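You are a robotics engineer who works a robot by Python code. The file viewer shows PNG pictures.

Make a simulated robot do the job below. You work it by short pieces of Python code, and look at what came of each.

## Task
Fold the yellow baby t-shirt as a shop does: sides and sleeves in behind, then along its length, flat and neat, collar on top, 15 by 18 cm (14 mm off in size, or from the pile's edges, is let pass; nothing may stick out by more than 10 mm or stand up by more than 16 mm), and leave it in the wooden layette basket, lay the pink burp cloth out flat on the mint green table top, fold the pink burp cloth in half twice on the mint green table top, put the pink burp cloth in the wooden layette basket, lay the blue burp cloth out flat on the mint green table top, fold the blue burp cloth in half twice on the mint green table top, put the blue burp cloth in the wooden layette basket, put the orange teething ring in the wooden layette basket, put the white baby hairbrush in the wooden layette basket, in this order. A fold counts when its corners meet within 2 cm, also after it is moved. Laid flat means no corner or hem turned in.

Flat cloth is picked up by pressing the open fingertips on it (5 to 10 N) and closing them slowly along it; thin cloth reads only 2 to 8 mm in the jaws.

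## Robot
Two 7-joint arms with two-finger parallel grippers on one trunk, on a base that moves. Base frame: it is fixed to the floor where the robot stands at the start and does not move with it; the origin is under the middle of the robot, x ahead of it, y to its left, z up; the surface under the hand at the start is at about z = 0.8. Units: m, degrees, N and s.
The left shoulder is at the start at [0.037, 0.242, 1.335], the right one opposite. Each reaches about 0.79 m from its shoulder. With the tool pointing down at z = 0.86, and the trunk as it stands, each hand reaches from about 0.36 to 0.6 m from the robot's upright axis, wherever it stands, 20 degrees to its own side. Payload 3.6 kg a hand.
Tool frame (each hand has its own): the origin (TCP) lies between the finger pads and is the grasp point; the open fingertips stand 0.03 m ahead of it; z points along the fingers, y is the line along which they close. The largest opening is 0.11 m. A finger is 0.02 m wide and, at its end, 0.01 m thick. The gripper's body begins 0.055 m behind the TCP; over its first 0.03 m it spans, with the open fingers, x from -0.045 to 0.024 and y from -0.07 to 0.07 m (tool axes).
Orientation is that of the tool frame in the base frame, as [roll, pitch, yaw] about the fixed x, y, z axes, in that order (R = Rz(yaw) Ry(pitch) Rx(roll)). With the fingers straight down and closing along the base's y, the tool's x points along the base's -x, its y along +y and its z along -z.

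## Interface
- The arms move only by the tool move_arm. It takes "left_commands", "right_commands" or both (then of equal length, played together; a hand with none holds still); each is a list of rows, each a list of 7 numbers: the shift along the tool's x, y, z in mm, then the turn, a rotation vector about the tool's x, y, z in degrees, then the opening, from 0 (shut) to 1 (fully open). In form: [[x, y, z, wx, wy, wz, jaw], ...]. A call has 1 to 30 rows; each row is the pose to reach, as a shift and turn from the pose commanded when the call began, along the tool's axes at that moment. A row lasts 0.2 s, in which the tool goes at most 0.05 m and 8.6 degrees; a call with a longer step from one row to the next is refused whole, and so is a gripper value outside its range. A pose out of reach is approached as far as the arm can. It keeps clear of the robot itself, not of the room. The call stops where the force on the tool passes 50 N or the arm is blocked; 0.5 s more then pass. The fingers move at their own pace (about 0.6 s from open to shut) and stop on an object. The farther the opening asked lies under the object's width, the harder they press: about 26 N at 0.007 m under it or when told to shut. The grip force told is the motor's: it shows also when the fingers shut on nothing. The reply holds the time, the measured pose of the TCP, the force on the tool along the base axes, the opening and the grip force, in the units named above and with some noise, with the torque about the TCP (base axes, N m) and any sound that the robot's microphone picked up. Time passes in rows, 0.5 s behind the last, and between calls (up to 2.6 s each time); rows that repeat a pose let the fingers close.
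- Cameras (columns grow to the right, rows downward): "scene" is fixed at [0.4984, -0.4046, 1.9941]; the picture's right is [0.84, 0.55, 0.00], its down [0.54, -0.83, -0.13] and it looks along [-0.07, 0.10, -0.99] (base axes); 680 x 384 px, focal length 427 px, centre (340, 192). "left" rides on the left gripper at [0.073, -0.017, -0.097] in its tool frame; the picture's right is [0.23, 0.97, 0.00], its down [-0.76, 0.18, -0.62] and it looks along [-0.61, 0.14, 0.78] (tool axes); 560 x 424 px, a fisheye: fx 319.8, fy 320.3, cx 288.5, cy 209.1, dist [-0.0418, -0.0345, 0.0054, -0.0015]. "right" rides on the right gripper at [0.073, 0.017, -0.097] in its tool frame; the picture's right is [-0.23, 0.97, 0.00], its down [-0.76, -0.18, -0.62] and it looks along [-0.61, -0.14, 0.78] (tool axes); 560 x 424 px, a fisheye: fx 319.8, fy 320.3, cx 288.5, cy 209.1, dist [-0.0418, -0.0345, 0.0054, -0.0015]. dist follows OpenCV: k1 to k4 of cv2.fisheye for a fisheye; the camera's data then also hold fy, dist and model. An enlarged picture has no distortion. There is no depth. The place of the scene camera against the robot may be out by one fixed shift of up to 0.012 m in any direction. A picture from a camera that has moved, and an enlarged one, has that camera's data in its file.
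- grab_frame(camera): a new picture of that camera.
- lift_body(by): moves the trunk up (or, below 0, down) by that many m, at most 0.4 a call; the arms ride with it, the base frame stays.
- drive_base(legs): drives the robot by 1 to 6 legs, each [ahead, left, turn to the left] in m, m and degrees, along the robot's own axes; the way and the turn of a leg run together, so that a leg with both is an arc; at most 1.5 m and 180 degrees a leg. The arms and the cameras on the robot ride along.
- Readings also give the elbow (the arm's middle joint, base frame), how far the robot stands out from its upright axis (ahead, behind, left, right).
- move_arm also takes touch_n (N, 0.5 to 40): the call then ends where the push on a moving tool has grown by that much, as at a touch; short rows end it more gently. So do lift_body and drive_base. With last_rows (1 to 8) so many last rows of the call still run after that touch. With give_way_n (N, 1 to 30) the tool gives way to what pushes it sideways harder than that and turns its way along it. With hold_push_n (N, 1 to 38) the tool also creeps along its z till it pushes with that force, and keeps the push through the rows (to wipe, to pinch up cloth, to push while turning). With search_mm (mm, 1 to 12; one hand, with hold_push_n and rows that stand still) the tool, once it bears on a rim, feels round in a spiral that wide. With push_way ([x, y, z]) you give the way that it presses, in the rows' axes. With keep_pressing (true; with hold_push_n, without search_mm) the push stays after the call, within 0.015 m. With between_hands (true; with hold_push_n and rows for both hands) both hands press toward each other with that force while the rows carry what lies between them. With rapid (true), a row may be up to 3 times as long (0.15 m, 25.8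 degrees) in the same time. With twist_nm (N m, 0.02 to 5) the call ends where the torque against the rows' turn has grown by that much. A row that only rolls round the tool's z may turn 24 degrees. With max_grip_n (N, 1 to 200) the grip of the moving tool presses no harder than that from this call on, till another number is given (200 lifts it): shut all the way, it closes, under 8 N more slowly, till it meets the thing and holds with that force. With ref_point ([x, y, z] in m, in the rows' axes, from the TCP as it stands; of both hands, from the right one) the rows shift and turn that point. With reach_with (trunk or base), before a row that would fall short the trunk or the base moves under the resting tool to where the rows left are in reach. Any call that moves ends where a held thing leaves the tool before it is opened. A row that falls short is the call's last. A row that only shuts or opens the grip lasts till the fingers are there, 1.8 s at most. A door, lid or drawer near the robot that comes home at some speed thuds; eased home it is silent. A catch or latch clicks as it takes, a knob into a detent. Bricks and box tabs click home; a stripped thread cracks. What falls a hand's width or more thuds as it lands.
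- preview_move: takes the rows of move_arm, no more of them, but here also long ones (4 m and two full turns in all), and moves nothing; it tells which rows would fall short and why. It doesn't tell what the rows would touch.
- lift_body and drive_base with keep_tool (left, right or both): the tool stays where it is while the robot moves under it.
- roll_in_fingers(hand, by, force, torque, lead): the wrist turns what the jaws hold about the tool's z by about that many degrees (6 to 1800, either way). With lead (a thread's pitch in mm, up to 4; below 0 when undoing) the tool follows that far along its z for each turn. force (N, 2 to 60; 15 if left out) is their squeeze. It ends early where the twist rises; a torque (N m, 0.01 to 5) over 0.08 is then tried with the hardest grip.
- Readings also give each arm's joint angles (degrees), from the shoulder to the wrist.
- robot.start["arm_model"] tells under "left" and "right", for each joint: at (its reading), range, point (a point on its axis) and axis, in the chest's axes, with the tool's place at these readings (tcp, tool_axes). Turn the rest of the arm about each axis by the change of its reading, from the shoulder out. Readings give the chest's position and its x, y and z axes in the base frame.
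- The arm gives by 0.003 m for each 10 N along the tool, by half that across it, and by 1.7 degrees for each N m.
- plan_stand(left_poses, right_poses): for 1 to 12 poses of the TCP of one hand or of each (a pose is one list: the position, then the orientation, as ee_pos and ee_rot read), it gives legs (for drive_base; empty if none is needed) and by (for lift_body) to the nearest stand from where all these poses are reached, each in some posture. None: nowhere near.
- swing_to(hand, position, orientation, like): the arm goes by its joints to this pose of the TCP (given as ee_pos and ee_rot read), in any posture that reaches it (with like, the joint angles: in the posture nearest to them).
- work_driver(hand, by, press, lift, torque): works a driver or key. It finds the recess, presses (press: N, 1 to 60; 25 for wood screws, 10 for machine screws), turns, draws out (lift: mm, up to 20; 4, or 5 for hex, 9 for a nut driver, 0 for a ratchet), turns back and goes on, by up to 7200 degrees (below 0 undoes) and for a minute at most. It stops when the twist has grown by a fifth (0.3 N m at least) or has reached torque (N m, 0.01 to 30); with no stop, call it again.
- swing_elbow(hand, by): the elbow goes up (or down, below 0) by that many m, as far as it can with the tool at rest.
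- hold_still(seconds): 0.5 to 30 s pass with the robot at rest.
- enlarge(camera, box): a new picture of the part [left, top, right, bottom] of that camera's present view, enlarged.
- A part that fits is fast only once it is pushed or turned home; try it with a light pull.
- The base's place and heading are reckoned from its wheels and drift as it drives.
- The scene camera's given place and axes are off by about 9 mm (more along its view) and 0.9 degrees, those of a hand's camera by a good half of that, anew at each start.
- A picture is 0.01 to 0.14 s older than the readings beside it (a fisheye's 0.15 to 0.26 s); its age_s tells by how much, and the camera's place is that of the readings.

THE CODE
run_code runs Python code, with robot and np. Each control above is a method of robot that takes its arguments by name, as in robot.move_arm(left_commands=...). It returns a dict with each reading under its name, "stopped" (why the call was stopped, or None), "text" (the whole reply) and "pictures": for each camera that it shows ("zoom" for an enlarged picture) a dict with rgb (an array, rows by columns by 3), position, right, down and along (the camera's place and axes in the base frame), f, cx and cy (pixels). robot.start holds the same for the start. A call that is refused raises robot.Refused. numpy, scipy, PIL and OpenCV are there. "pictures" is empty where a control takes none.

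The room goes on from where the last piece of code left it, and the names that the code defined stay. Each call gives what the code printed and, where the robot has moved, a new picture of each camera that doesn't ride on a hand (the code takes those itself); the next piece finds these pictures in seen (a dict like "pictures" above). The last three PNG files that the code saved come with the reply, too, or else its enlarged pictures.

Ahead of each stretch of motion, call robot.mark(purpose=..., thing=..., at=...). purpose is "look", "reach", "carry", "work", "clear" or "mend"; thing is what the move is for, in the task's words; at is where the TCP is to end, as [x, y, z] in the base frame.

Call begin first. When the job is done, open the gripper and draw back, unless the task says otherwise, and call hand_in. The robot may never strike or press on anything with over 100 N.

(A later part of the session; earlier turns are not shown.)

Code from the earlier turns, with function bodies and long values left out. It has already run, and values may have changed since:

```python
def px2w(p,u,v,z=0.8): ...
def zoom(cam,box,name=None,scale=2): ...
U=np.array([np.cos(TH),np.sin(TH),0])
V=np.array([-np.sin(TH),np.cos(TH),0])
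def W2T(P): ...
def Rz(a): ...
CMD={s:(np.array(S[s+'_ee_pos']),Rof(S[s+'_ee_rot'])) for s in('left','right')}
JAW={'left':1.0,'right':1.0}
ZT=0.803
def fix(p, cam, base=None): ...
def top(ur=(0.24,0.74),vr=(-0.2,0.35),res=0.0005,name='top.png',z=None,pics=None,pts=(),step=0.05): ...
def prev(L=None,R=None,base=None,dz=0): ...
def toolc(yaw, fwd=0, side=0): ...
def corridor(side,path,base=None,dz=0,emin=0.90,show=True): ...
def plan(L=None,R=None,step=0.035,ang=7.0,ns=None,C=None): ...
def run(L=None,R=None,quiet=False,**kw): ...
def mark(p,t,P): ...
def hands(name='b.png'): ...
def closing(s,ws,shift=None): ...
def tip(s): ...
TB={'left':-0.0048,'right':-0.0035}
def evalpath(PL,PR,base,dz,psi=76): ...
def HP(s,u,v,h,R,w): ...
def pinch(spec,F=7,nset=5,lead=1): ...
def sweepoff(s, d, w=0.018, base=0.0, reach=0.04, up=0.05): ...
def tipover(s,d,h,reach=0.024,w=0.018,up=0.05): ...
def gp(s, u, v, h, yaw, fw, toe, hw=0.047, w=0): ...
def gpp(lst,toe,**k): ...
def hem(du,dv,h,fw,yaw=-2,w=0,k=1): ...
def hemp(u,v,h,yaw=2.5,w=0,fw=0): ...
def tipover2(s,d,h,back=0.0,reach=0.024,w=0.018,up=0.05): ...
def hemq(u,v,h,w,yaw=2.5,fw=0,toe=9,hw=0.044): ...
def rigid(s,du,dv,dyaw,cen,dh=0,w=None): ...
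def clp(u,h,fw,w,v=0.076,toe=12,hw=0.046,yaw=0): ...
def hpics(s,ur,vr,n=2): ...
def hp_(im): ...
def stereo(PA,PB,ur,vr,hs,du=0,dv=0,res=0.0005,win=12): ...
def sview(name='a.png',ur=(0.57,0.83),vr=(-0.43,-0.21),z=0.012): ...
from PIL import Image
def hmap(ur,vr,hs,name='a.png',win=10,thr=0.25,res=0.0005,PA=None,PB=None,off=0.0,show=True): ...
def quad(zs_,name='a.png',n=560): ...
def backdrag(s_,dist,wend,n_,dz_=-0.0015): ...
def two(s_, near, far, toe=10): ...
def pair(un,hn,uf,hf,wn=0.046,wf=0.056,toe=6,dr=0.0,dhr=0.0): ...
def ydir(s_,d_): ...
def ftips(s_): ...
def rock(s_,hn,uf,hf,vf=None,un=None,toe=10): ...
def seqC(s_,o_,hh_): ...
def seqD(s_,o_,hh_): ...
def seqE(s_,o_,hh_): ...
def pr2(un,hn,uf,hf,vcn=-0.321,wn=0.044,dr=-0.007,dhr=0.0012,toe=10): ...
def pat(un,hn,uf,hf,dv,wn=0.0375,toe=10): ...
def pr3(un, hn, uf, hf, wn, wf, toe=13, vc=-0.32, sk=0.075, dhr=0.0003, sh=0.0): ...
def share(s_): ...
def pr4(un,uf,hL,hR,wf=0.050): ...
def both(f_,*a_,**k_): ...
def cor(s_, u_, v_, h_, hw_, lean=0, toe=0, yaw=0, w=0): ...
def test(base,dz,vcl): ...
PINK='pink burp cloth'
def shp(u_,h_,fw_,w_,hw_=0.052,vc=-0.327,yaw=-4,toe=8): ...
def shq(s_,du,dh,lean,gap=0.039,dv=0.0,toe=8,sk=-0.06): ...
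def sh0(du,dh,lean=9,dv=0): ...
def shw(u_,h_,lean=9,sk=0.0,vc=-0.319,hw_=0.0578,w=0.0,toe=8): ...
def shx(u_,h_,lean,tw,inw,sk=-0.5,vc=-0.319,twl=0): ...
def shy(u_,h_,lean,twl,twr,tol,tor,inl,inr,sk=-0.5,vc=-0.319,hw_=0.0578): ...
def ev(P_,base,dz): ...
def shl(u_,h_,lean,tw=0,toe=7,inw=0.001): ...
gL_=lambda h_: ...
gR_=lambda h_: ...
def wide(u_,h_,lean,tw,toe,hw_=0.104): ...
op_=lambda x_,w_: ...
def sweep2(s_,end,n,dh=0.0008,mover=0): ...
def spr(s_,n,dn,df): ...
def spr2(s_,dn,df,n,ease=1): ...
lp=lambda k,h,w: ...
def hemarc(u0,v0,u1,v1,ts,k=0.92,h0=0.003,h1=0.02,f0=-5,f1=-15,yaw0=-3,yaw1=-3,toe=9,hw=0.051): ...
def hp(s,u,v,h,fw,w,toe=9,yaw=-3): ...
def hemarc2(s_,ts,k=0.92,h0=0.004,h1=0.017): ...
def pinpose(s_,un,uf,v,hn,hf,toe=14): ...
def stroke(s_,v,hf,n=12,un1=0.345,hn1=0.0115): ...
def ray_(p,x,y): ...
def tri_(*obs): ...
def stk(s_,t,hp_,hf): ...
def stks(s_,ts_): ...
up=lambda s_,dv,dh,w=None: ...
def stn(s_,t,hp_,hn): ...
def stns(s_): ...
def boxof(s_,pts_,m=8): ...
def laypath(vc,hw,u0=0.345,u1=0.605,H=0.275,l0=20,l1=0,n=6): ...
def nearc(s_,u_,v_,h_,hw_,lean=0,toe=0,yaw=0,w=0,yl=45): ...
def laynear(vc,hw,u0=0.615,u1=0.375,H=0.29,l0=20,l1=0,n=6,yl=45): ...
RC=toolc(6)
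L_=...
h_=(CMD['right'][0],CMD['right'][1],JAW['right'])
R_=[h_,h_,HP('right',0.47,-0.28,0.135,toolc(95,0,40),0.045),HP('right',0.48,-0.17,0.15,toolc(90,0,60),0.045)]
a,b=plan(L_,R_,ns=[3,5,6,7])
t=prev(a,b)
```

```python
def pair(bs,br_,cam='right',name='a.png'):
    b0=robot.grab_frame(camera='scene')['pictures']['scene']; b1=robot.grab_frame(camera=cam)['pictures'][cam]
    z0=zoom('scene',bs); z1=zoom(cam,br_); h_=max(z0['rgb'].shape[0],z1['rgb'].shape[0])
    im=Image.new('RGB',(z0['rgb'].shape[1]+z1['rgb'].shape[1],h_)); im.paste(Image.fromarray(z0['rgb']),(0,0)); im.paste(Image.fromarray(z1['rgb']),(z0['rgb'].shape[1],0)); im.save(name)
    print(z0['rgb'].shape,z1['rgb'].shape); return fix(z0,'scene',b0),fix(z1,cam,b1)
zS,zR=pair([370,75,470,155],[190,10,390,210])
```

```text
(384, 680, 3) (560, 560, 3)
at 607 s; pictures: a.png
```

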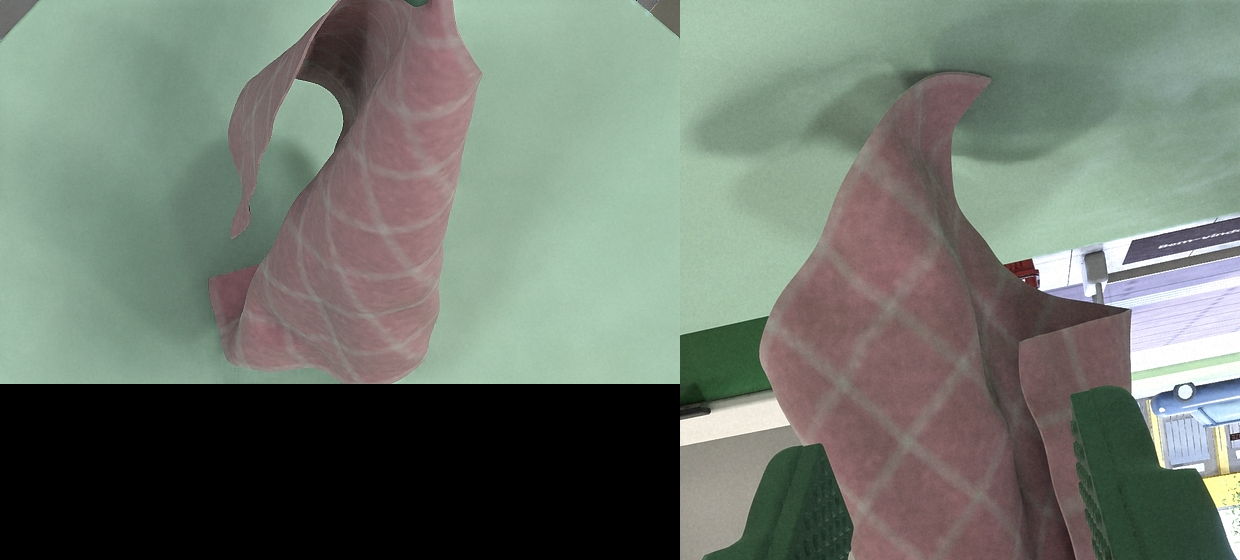

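```python
dS_=W2T(px2w(zS,209,279,ZT-0.003)); dR_=W2T(px2w(zR,311,79,ZT-0.003)); print(dS_,dR_)
def shifted(p,du,dv): q=dict(p); q['position']=np.array(p['position'])+du*U+dv*V; return q
for off in((0.0,0),(0.008,-0.002),(0.013,-0.002)):
    zS2=shifted(zS,*off); print(off,'A',tri_((zS2,231,238),(zR,340,342)),'bend',tri_((zS2,228,135),(zR,451,310)),'D',tri_((zS2,209,279),(zR,311,79)))
print(tip('left'))
```

```text
[0.4543 0.0155 0.8   ] [0.4604 0.0121 0.8   ]
(0.0, 0) A (array([0.4618, 0.0107, 0.1029]), np.float64(0.0048)) bend (array([0.4142, 0.0563, 0.0921]), np.float64(0.0019)) D (array([ 0.4573,  0.0157, -0.0044]), np.float64(0.0031))
(0.008, -0.002) A (array([0.4658, 0.0089, 0.1028]), np.float64(0.0008)) bend (array([0.4184, 0.0539, 0.0923]), np.float64(0.0058)) D (array([ 0.4613,  0.0138, -0.0039]), np.float64(0.0009))
(0.013, -0.002) A (array([0.4682, 0.0091, 0.1025]), np.float64(0.0017)) bend (array([0.4209, 0.0537, 0.0921]), np.float64(0.0082)) D (array([ 0.4637,  0.0141, -0.0043]), np.float64(0.0034))
[0.479  0.0501 0.3926]
at 607 s; pictures: none, as the robot has not moved
```

```python
A_=np.array([0.466,0.009,0.1065]); hd=120
RN=Rz(hd-90)@toolc(90,0,85); dn=np.array([np.cos(np.radians(hd)),np.sin(np.radians(hd)),0])
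def nip(k,w,dh=0.011,side=0): p_=A_+dn*k+side*np.array([dn[1],-dn[0],0]); return HP('right',p_[0],p_[1],p_[2]+dh,RN,w)
print(ev([[(CMD['left'][0],CMD['left'][1],0),nip(k,0.026)] for k in(-0.06,0.022)],None,0)); corridor('right',[nip(-0.06,0.026),nip(0.022,0.026)])
_,b=plan(None,[nip(-0.045,0.028,side=-0.003)],ang=6); t=prev(None,b+[nip(0.022,0.026)]); print(len(b),t)
if t.startswith('every'):
    mark('reach',PINK,nip(0.022,0)[0]); run(None,b); zS,zR=pair([370,75,470,155],[190,40,390,240])
```

```text
(-99.0, 0.0, 0.0, 0.0)
   out of reach
 b- psi  -24.. 140 best  112 m 23 q=[  76    0 -117   34 -141  -99  -92] | b+ psi   -8.. 140 best   84 m 25 q=[ 68   2 -90  34 -50 100  36] |
7 every row is in reach
t 611.5 stopped: None
 left: tip uvh [0.4792 0.05   0.3921] F [0.4, -0.2, -0.7] w 0.0025 g 3.5 q [130  44 -97 107 138 -88  88] elbow [0.28 0.37 1.34]
 right: tip uvh [ 0.4849 -0.033   0.1143] F [-0.8, -2.5, 1.1] w 0.0274 g 0.1 q [  64   -7  -14   13  138 -135  -62] elbow [ 0.34 -0.26  1.07]
 base [-0.    -0.065] -0.6 chest z 1.2147
  ["right joints allow a turn about the tool's z of: [0.0, 0.0]"]
(384, 680, 3) (560, 560, 3)
at 612 s; pictures: scene, a.png
```

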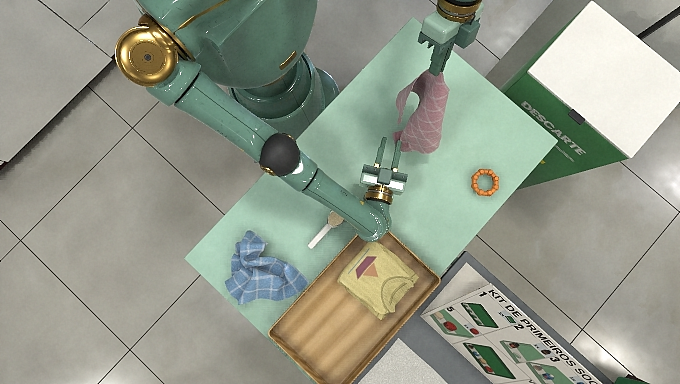

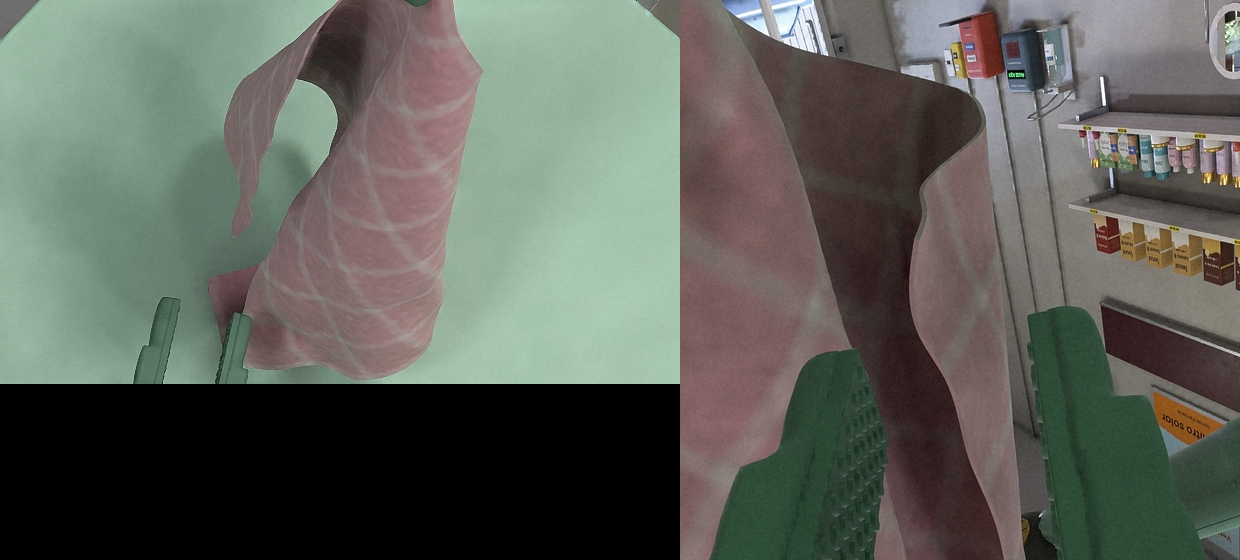

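```python
zS2=shifted(zS,0.008,-0.002); print(tri_((zS2,233,238),(zR,238,238)),tri_((zS2,233,238),(zR,243,185)))
print(CMD['right'][1][:,2]@U,CMD['right'][1][:,2]@V, tip('right'))
_,b=plan(None,[nip(-0.01,0.021,dh=0.010,side=0.0),nip(0.020,0.021,dh=0.009,side=0.0)],ns=[3,4]); print(prev(None,b))
```

```text
(array([0.4668, 0.0102, 0.1024]), np.float64(0.0011)) (array([0.4639, 0.0124, 0.0924]), np.float64(0.001))
-0.4938074075227149 0.8655389775631692 [ 0.4849 -0.033   0.1143]
every row is in reach
at 612 s; pictures: scene
```

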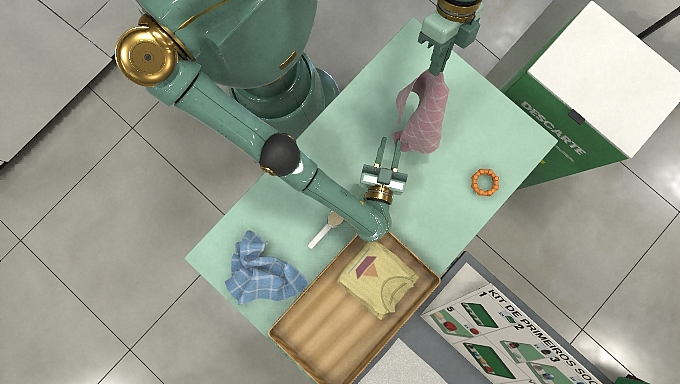

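```python
run(None,b,quiet=True); z0=zoom('right',[198,60,378,240])
run(None,closing('right',[0.010,0,0])); z1=zoom('right',[198,60,378,240]); quad([z0,z1],'a.png',560)
```

```text
t 614.9 stopped: None
 left: tip uvh [0.4791 0.0505 0.3922] F [0.4, -0.2, -0.7] w 0.0025 g 3.5 q [130  44 -97 107 138 -88  88] elbow [0.28 0.37 1.34]
 right: tip uvh [0.4576 0.0277 0.1117] F [-1.4, -2.4, 1.4] w 0.0019 g 26.3 q [  53  -11  -16   31  132 -127  -58] elbow [ 0.3  -0.24  1.02]
 base [-0.    -0.065] -0.6 chest z 1.215
  ["right joints allow a turn about the tool's z of: [240.0, -120.0]"]
at 615 s; pictures: scene, a.png
```

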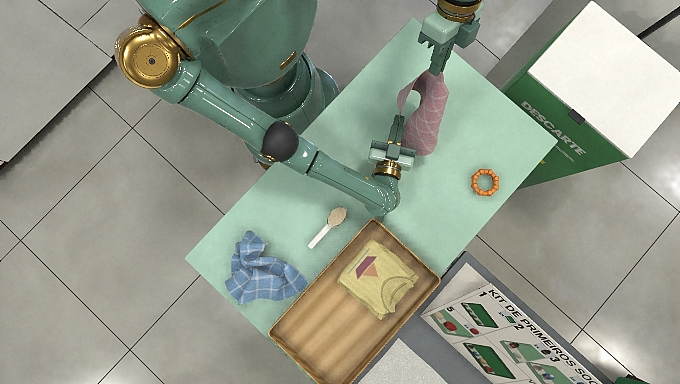

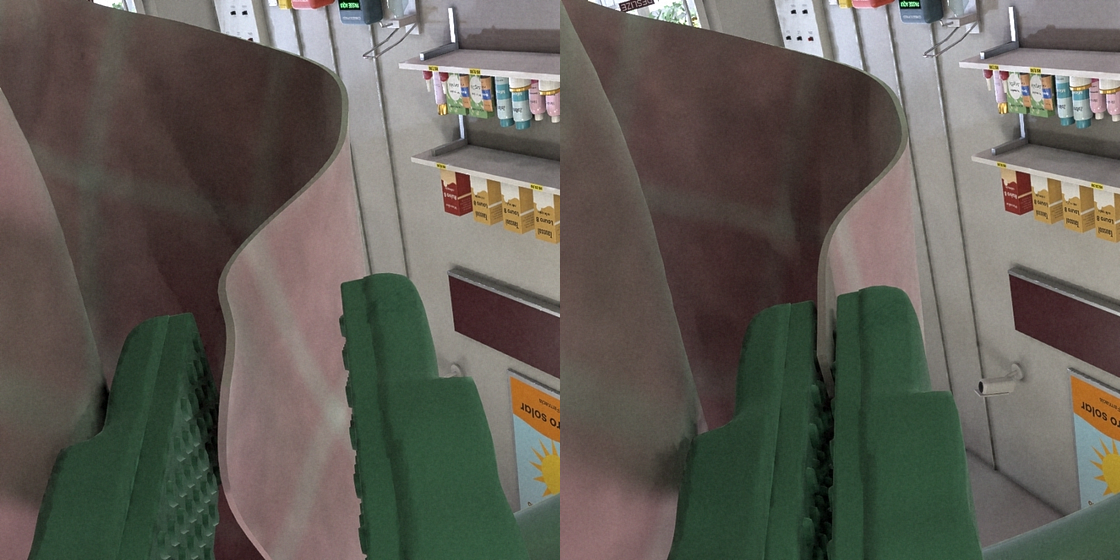

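```python
R_=[HP('right',0.452,-0.025,0.145,Rz(12)@toolc(90,0,70),0),HP('right',0.46,-0.085,0.205,toolc(90,3,48),0),HP('right',0.50,-0.125,0.285,toolc(90,14,22),0),HP('right',0.57,-0.135,0.35,toolc(90,24,0),0)]
L_=[HP('left',0.48,0.065,0.392,toolc(8,15,-20),0),HP('left',0.49,0.09,0.385,toolc(18,17,-17),0),HP('left',0.52,0.11,0.37,toolc(28,20,-14),0),HP('left',0.57,0.125,0.352,toolc(35,24,-12),0)]
a,b=plan(L_,R_,ns=[4,4,5,5]); t=prev(a,b); print(t,evalpath(a,b,None,0))
print([round(np.linalg.norm(x[0]+0.03*x[1][:,2]-y[0]-0.03*y[1][:,2]),3) for x,y in zip(a,b)])
if t.startswith('every'):
    mark('carry',PINK,a[-1][0]); run(a,b); P_=hands(); zoom('scene',[340,40,560,260],'a.png')
```

```text
every row is in reach (-1, np.float64(0.162), 52, np.float64(0.2))
[np.float64(0.276), np.float64(0.27), np.float64(0.266), np.float64(0.263), np.float64(0.256), np.float64(0.252), np.float64(0.25), np.float64(0.252), np.float64(0.248), np.float64(0.245), np.float64(0.245), np.float64(0.246), np.float64(0.25), np.float64(0.25), np.float64(0.25), np.float64(0.252), np.float64(0.256), np.float64(0.26)]
t 619.5 stopped: None
 left: tip uvh [0.5702 0.1251 0.3467] F [-0.1, -0.2, -0.8] w 0.0025 g 2.9 q [ 126   45 -106   98  123  -81  108] elbow [0.28 0.38 1.32]
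 right: tip uvh [ 0.569  -0.1343  0.3475] F [-1.9, 0.7, 0.9] w 0.0019 g 25.8 q [  94   15  -60   89  116 -141   26] elbow [ 0.37 -0.36  1.21]
 base [-0.    -0.065] -0.6 chest z 1.2154
  ["left joints allow a turn about the tool's z of: [300.0, -80.0]", "right joints allow a turn about the tool's z of: [200.0, -210.0]"]
at 620 s; pictures: scene, b.png, a.png
```

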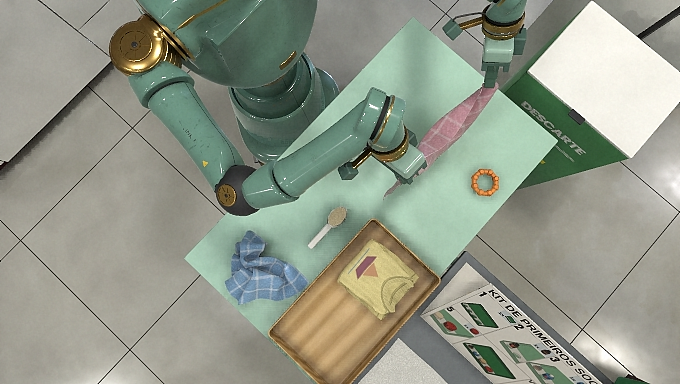

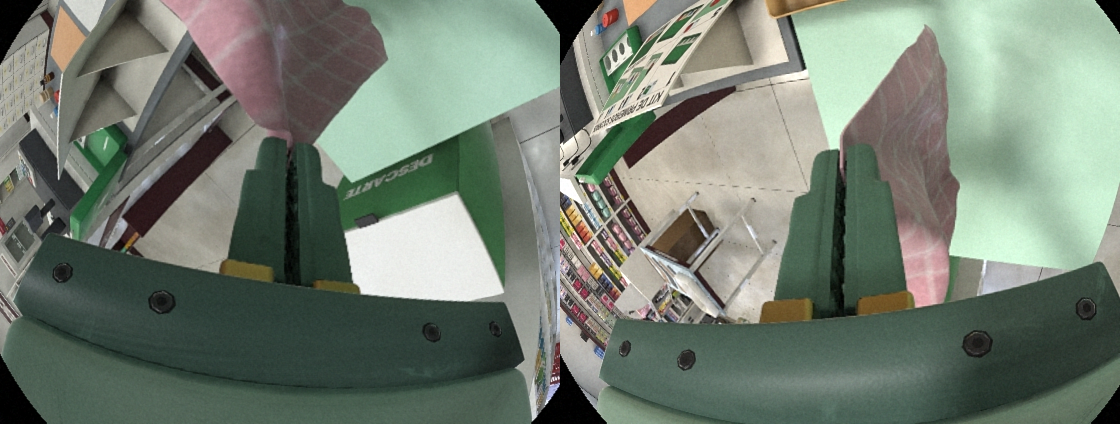

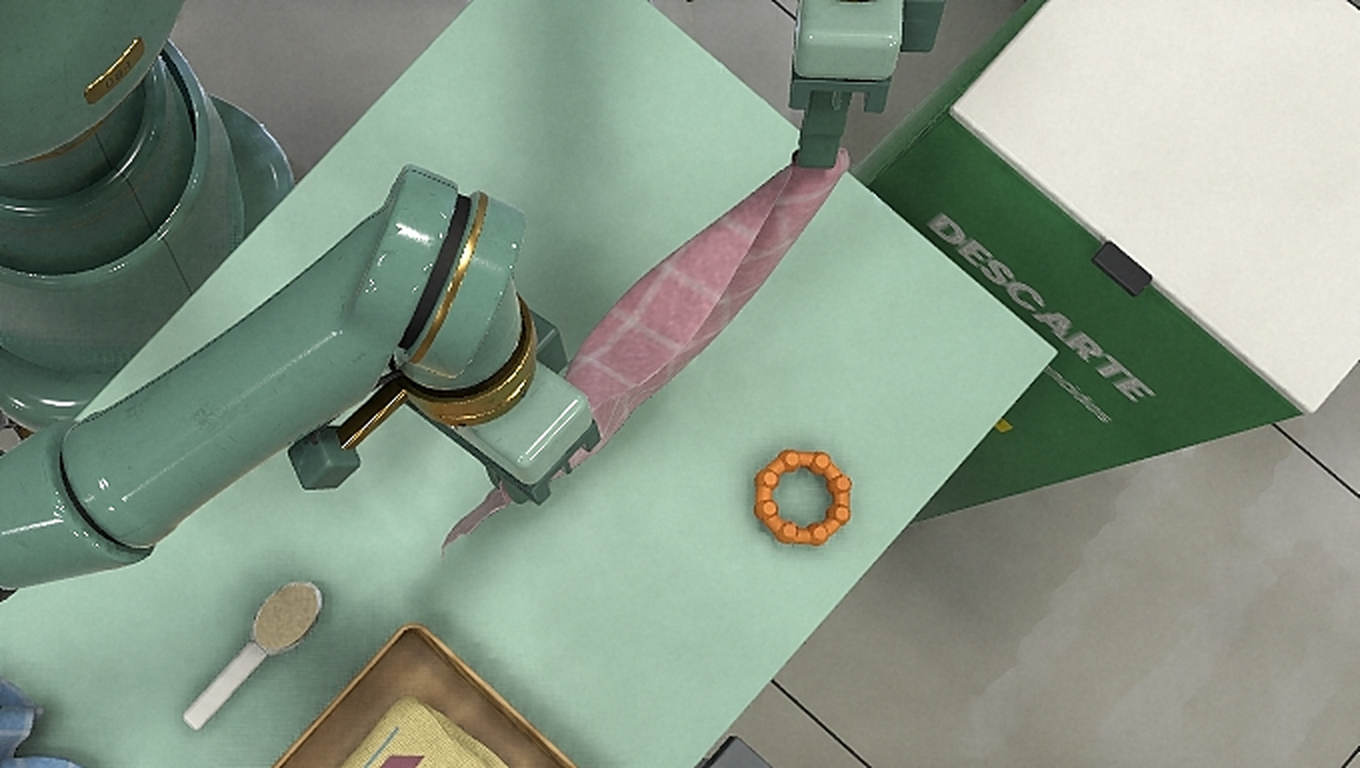

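```python
robot.hold_still(seconds=0.5) if False else None
P_=hands('b.png')
zs=[zoom('left',[250,0,450,200]),zoom('right',[240,10,440,210])]; zl=fix(zs[0],'left',P_['left']); zr=fix(zs[1],'right',P_['right'])
b0=robot.grab_frame(camera='scene')['pictures']['scene']; z0=zoom('scene',[370,80,520,210]); zS=shifted(fix(z0,'scene',b0),0.008,-0.002)
im=Image.new('RGB',(1120,560+384)); im.paste(Image.fromarray(zs[0]['rgb']),(0,0)); im.paste(Image.fromarray(zs[1]['rgb']),(560,0)); im.paste(Image.fromarray(z0['rgb']),(0,560)); im.save('a.png')
```

```text
at 622 s; pictures: b.png, a.png
```

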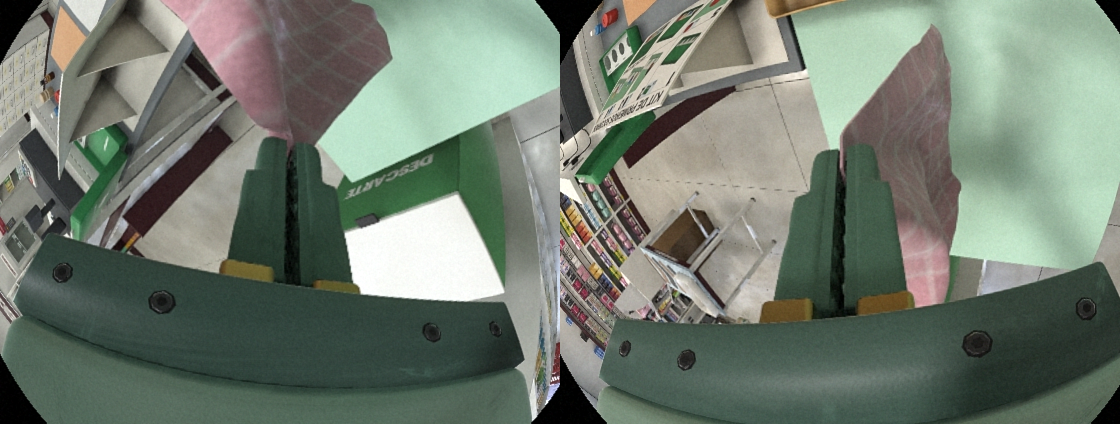

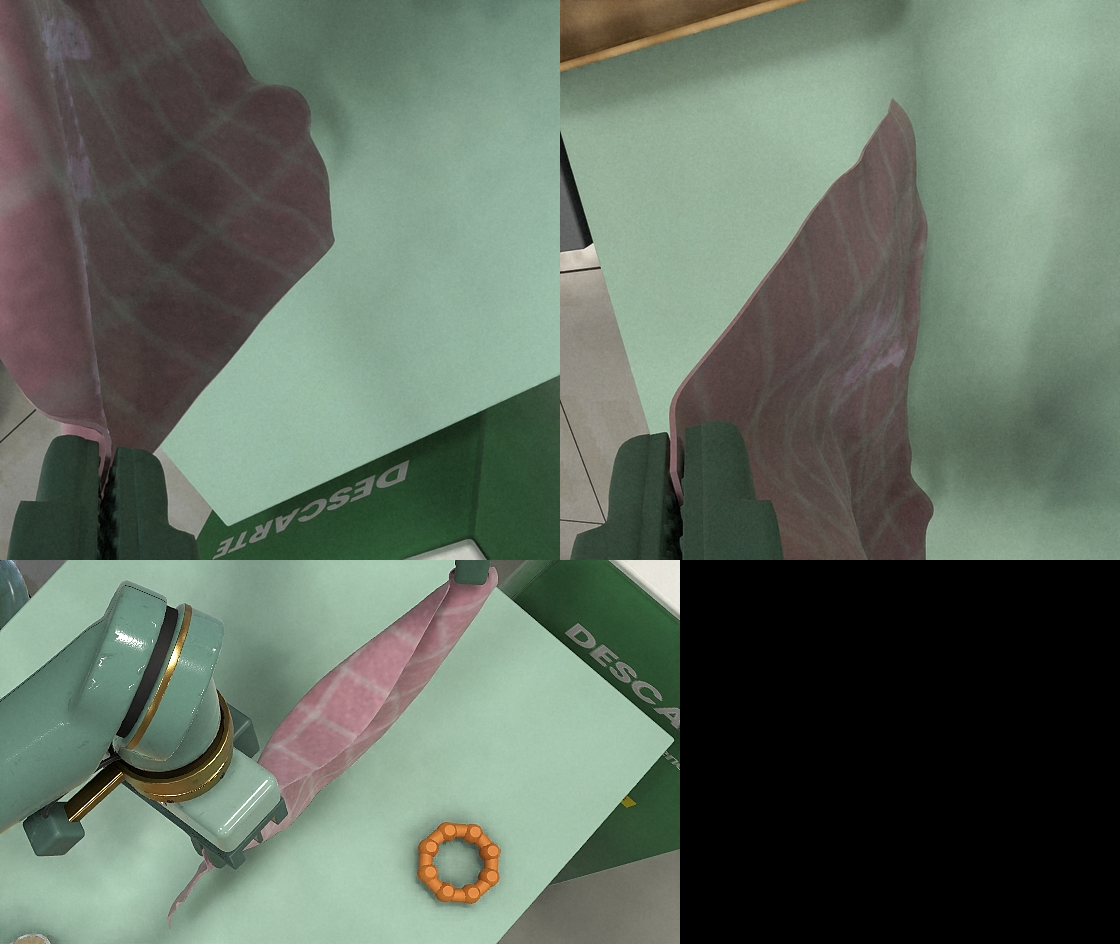

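```python
print('D',tri_((zS,168,366),(zr,333,99)))
R_=[HP('right',0.615,-0.143,0.335,toolc(90,28,0),0)]; L_=[HP('left',0.615,0.135,0.335,toolc(40,28,-5),0)]
a,b=plan(L_,R_,ns=[6]); t=prev(a,b); print(t)
if t.startswith('every'):
    run(a,b); P_=hands(); zoom('scene',[370,60,560,230],'a.png')
```

```text
D (array([ 0.5835, -0.1584,  0.0684]), np.float64(0.0))
every row is in reach
t 623.5 stopped: None
 left: tip uvh [0.6148 0.1345 0.3304] F [0.0, -0.3, -0.8] w 0.0025 g 3.2 q [ 126   40 -111   92  115  -78  113] elbow [0.3  0.35 1.33]
 right: tip uvh [ 0.6157 -0.1427  0.3312] F [-1.8, 0.8, 1.0] w 0.0019 g 25.6 q [  88   12  -53   82   99 -136   12] elbow [ 0.37 -0.35  1.18]
 base [-0.    -0.065] -0.6 chest z 1.2152
  ["left joints allow a turn about the tool's z of: [290.0, -70.0]", "right joints allow a turn about the tool's z of: [160.0, -190.0]"]
at 624 s; pictures: scene, b.png, a.png
```

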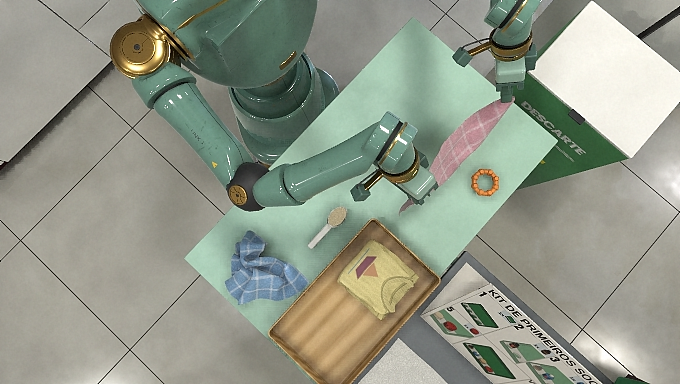

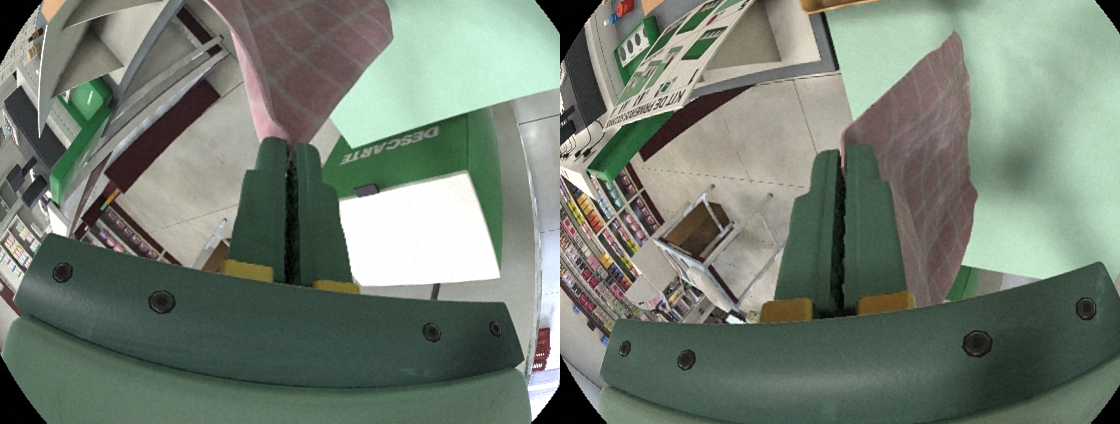

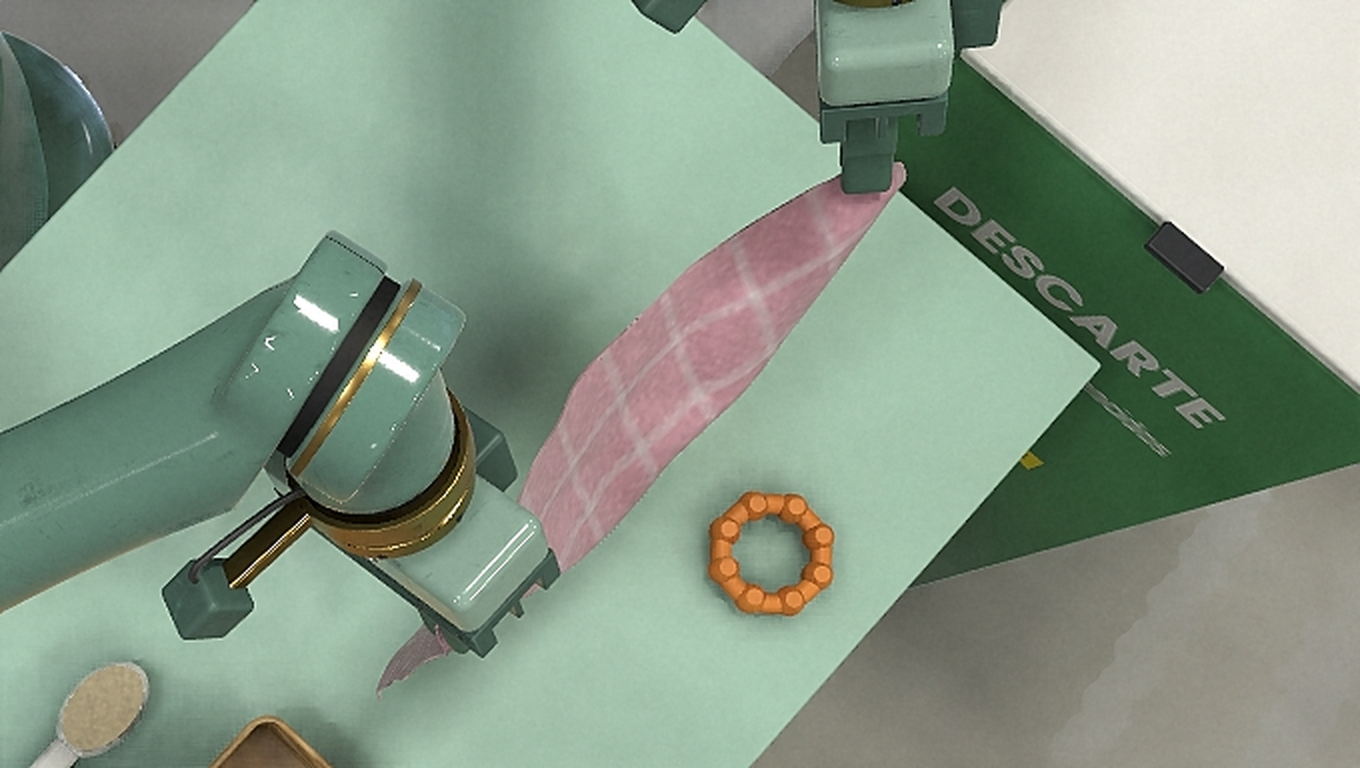

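```python
P_=hands('b.png')
zs=[zoom('left',[170,0,410,240]),zoom('right',[240,10,540,310])]
b0=robot.grab_frame(camera='scene')['pictures']['scene']; z0=zoom('scene',[390,85,530,220]); zS=shifted(fix(z0,'scene',b0),0.008,-0.002); zl=fix(zs[0],'left',P_['left']); zr=fix(zs[1],'right',P_['right'])
im=Image.new('RGB',(1120,560+384)); im.paste(Image.fromarray(zs[0]['rgb']),(0,0)); im.paste(Image.fromarray(zs[1]['rgb']),(560,0)); im.paste(Image.fromarray(z0['rgb']),(0,560)); im.save('a.png')
```

```text
at 625 s; pictures: b.png, a.png
```

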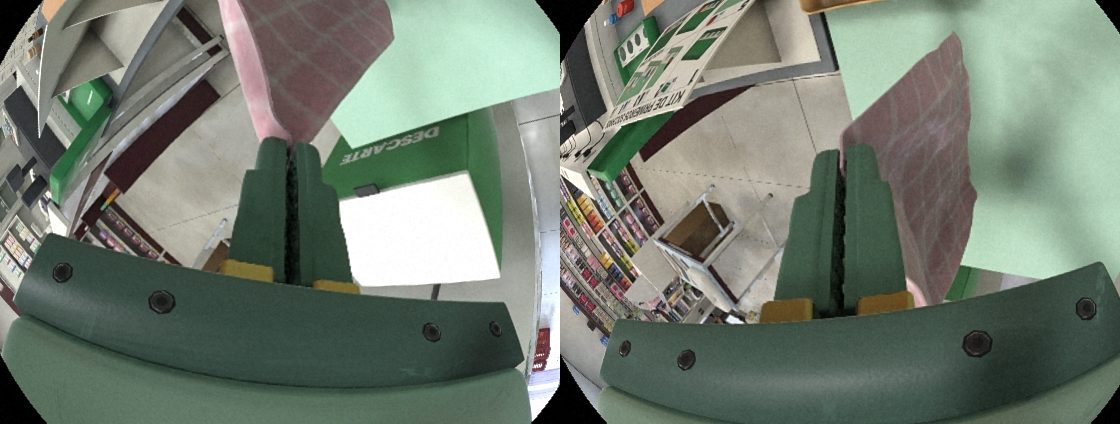

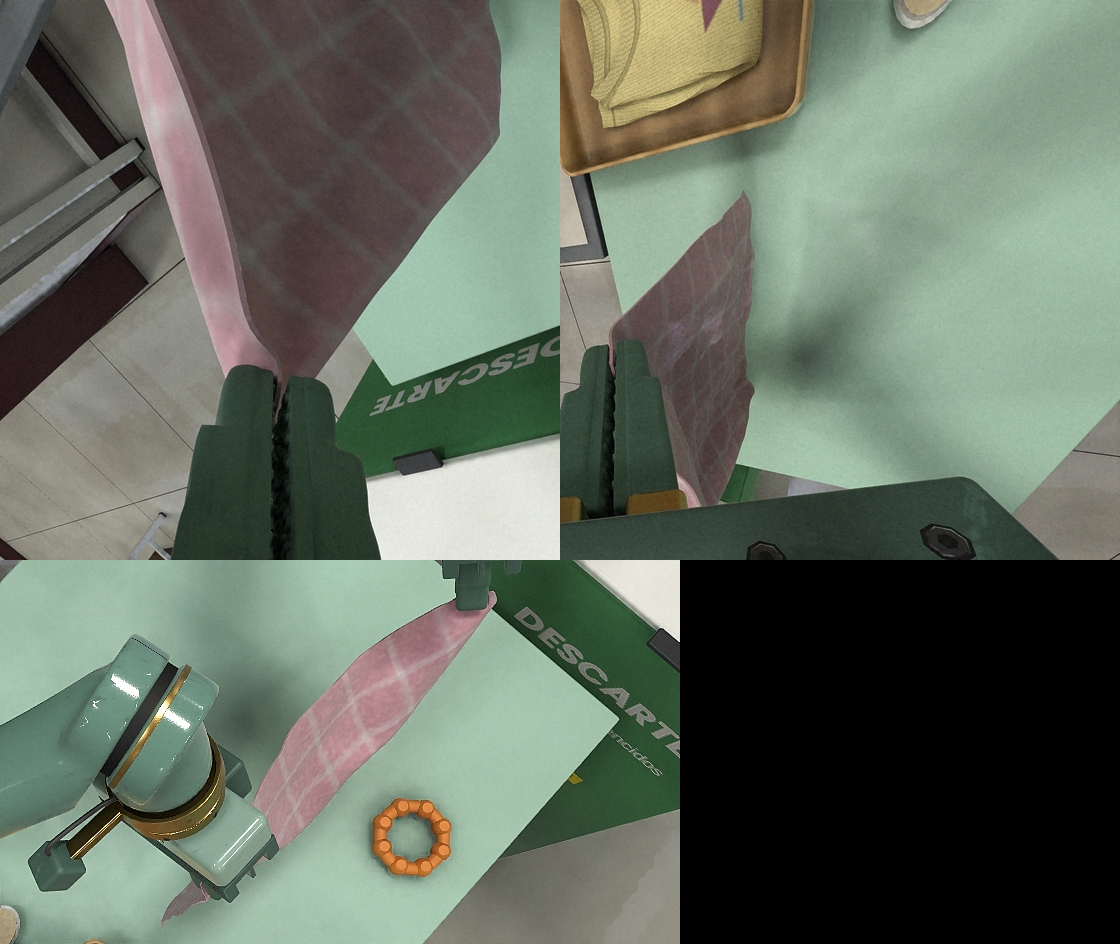

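```python
def layp(u_,h_,fw,vc=-0.004,hw=0.1385,yl=42): return [HP('left',u_,vc+hw,h_,toolc(yl,fw,0),0),HP('right',u_,vc-hw,h_,toolc(90,fw,0),0)]
W_=[layp(0.662,0.318,32),layp(0.645,0.290,32),layp(0.61,0.255,30),layp(0.52,0.165,24),layp(0.43,0.075,14),layp(0.385,0.030,7),layp(0.362,0.009,4)]
a,b=plan([x[0] for x in W_],[x[1] for x in W_],ns=[3,2,3,6,6,4,3]); t=prev(a,b); print(t,evalpath(a,b,None,0))
if t.startswith('every'):
    mark('work',PINK,a[-1][0]); run(a,b); hands(); top((0.28,0.72),(-0.22,0.22),0.0005,'top.png',step=0.02)
```

```text
every row is in reach (21, np.float64(0.153), 73, np.float64(0.116))
t 630.5 stopped: None
 left: tip uvh [0.3631 0.1333 0.0036] F [-0.2, -0.3, -0.4] w 0.0024 g 3.6 q [  91   45 -123  123   80  -73  150] elbow [0.3  0.38 1.17]
 right: tip uvh [ 0.361  -0.1433  0.0061] F [-0.4, 0.3, 1.5] w 0.0019 g 26.0 q [  46   25  -71  114   86 -125   29] elbow [ 0.26 -0.42  0.99]
 base [-0.    -0.065] -0.6 chest z 1.2159
  ["left joints allow a turn about the tool's z of: [330.0, -20.0]", "right joints allow a turn about the tool's z of: [140.0, -200.0]"]
at 631 s; pictures: scene, b.png, top.png
```

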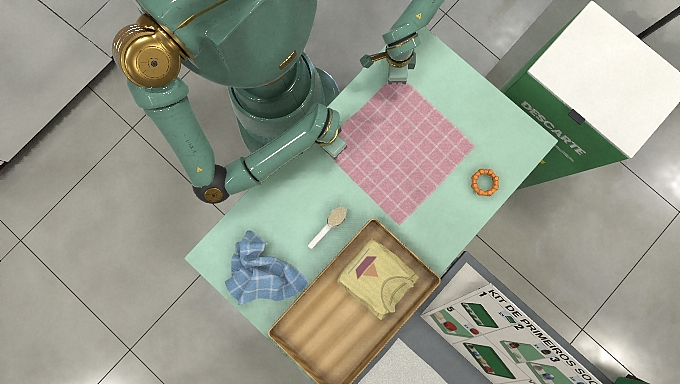

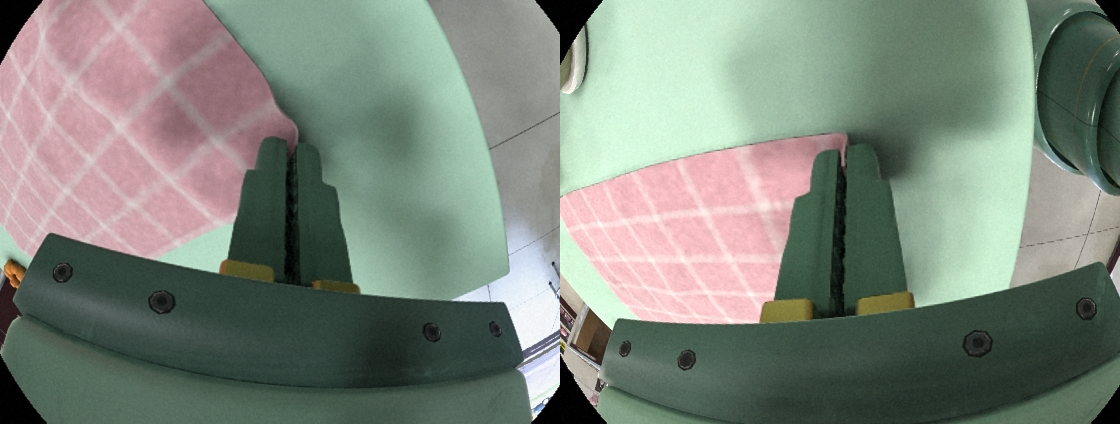

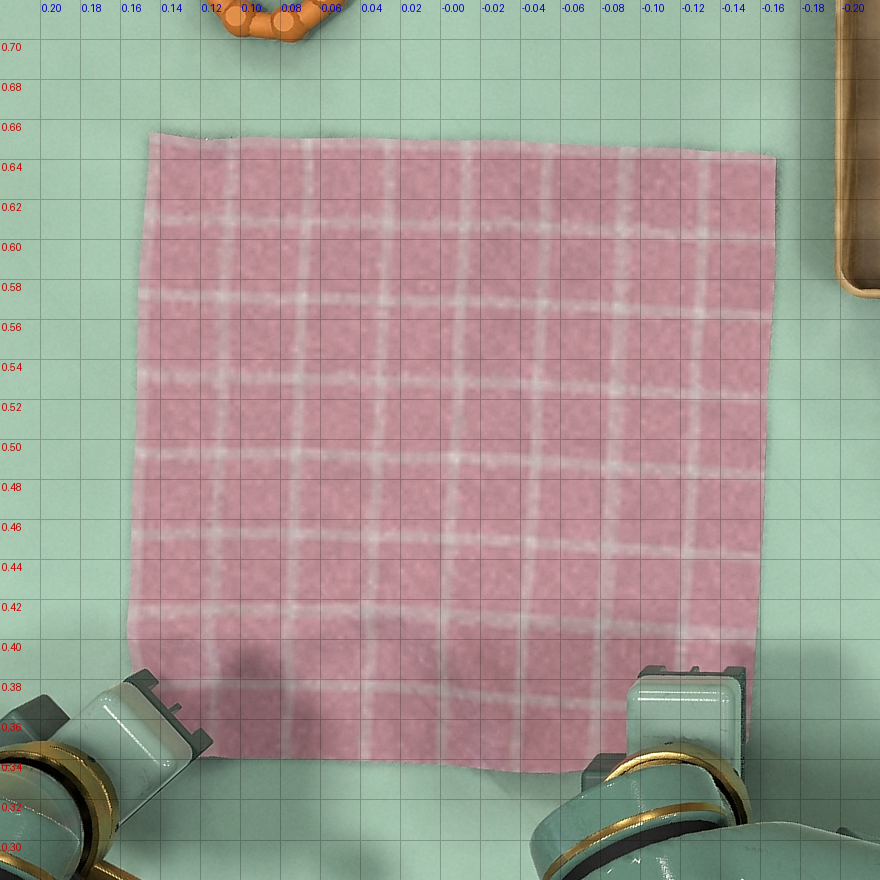

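```python
L=tipover2('left',(-0.70,0.71),0.007,reach=0.020,up=0.045); R=tipover2('right',(-1,0),0.007,reach=0.020,up=0.045)
a,b=plan(L,R,ns=[2,3,2]); t=prev(a,b); print(t)
if t.startswith('every'):
    mark('clear',PINK,a[-1][0]); run(a,b,quiet=True); z0=[zoom('left',[150,20,390,260]),zoom('right',[150,20,390,260])]; quad(z0,'a.png',560)
    top((0.28,0.72),(-0.22,0.22),0.0005,'top.png',step=0.02)
```

```text
every row is in reach
at 633 s; pictures: scene, a.png, top.png
```

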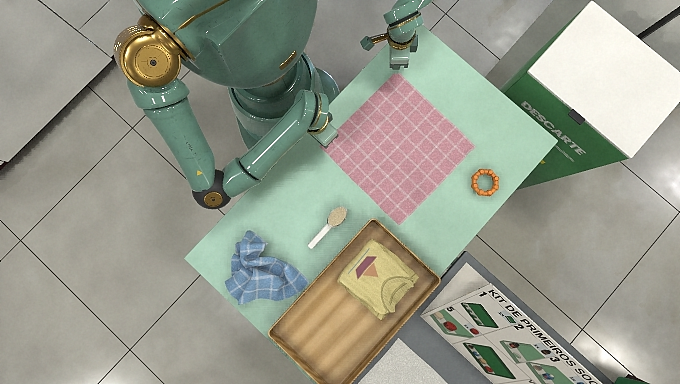

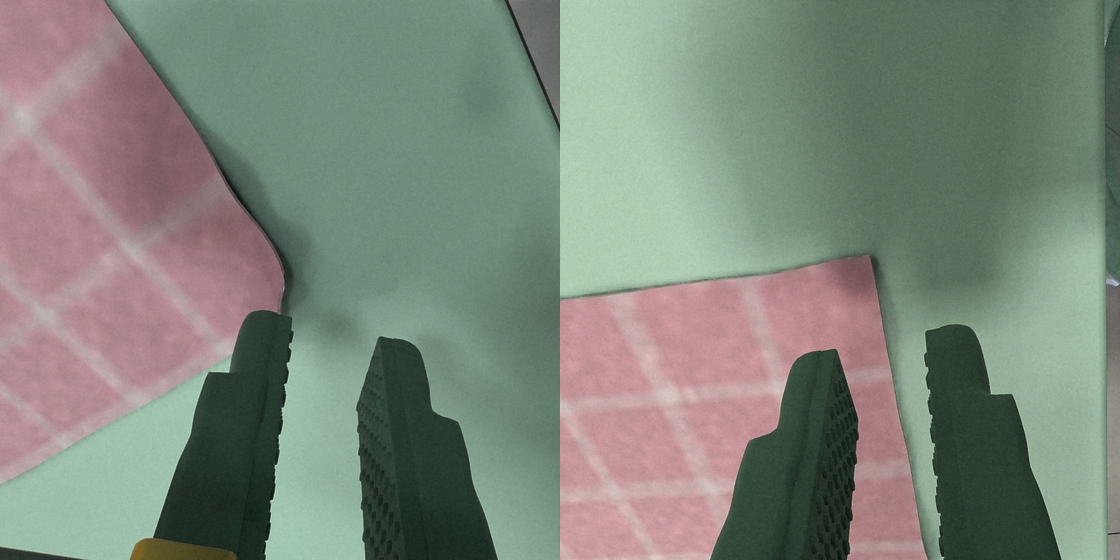

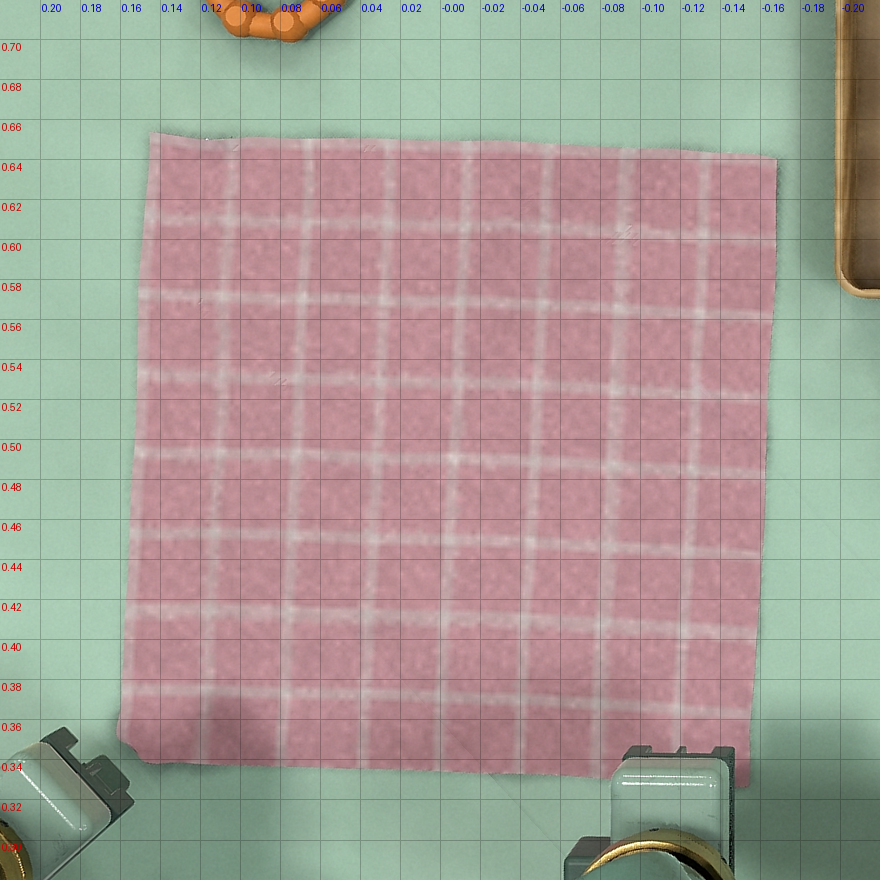

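```python
zS,zL=pair([380,62,416,88],[240,110,330,200],'left')
```

```text
(384, 680, 3) (560, 560, 3)
at 633 s; pictures: a.png
```

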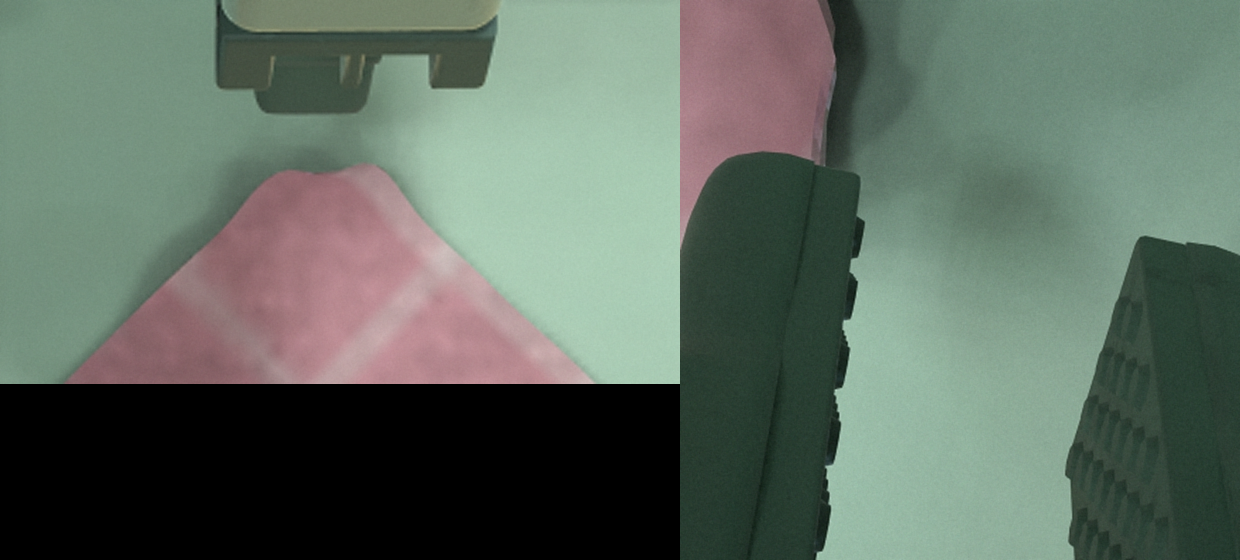

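```python
pf=W2T(px2w(zL,150,110,ZT+TB['left']+0.003)); ps=W2T(px2w(shifted(zS,0.008,-0.002),325,170,ZT-0.001)); print(pf,ps)
din=np.array([0.72,-0.69]); c_=ps[:2]+din*0.0085; RC2=toolc(44)
a,_=plan([HP('left',c_[0],c_[1],0.022,RC2,0.022),HP('left',c_[0],c_[1],0.005,RC2,0.022)],ns=[2,2]); t=prev(a); print(c_,t)
if t.startswith('every'):
    mark('mend',PINK,a[-1][0]); run(a,quiet=True); z0=zoom('left',[218,80,358,220],'a.png',scale=1)
```

```text
[0.3586 0.1492 0.8012] [0.354  0.1529 0.802 ]
[0.3601 0.147 ] every row is in reach
at 634 s; pictures: scene, a.png
```

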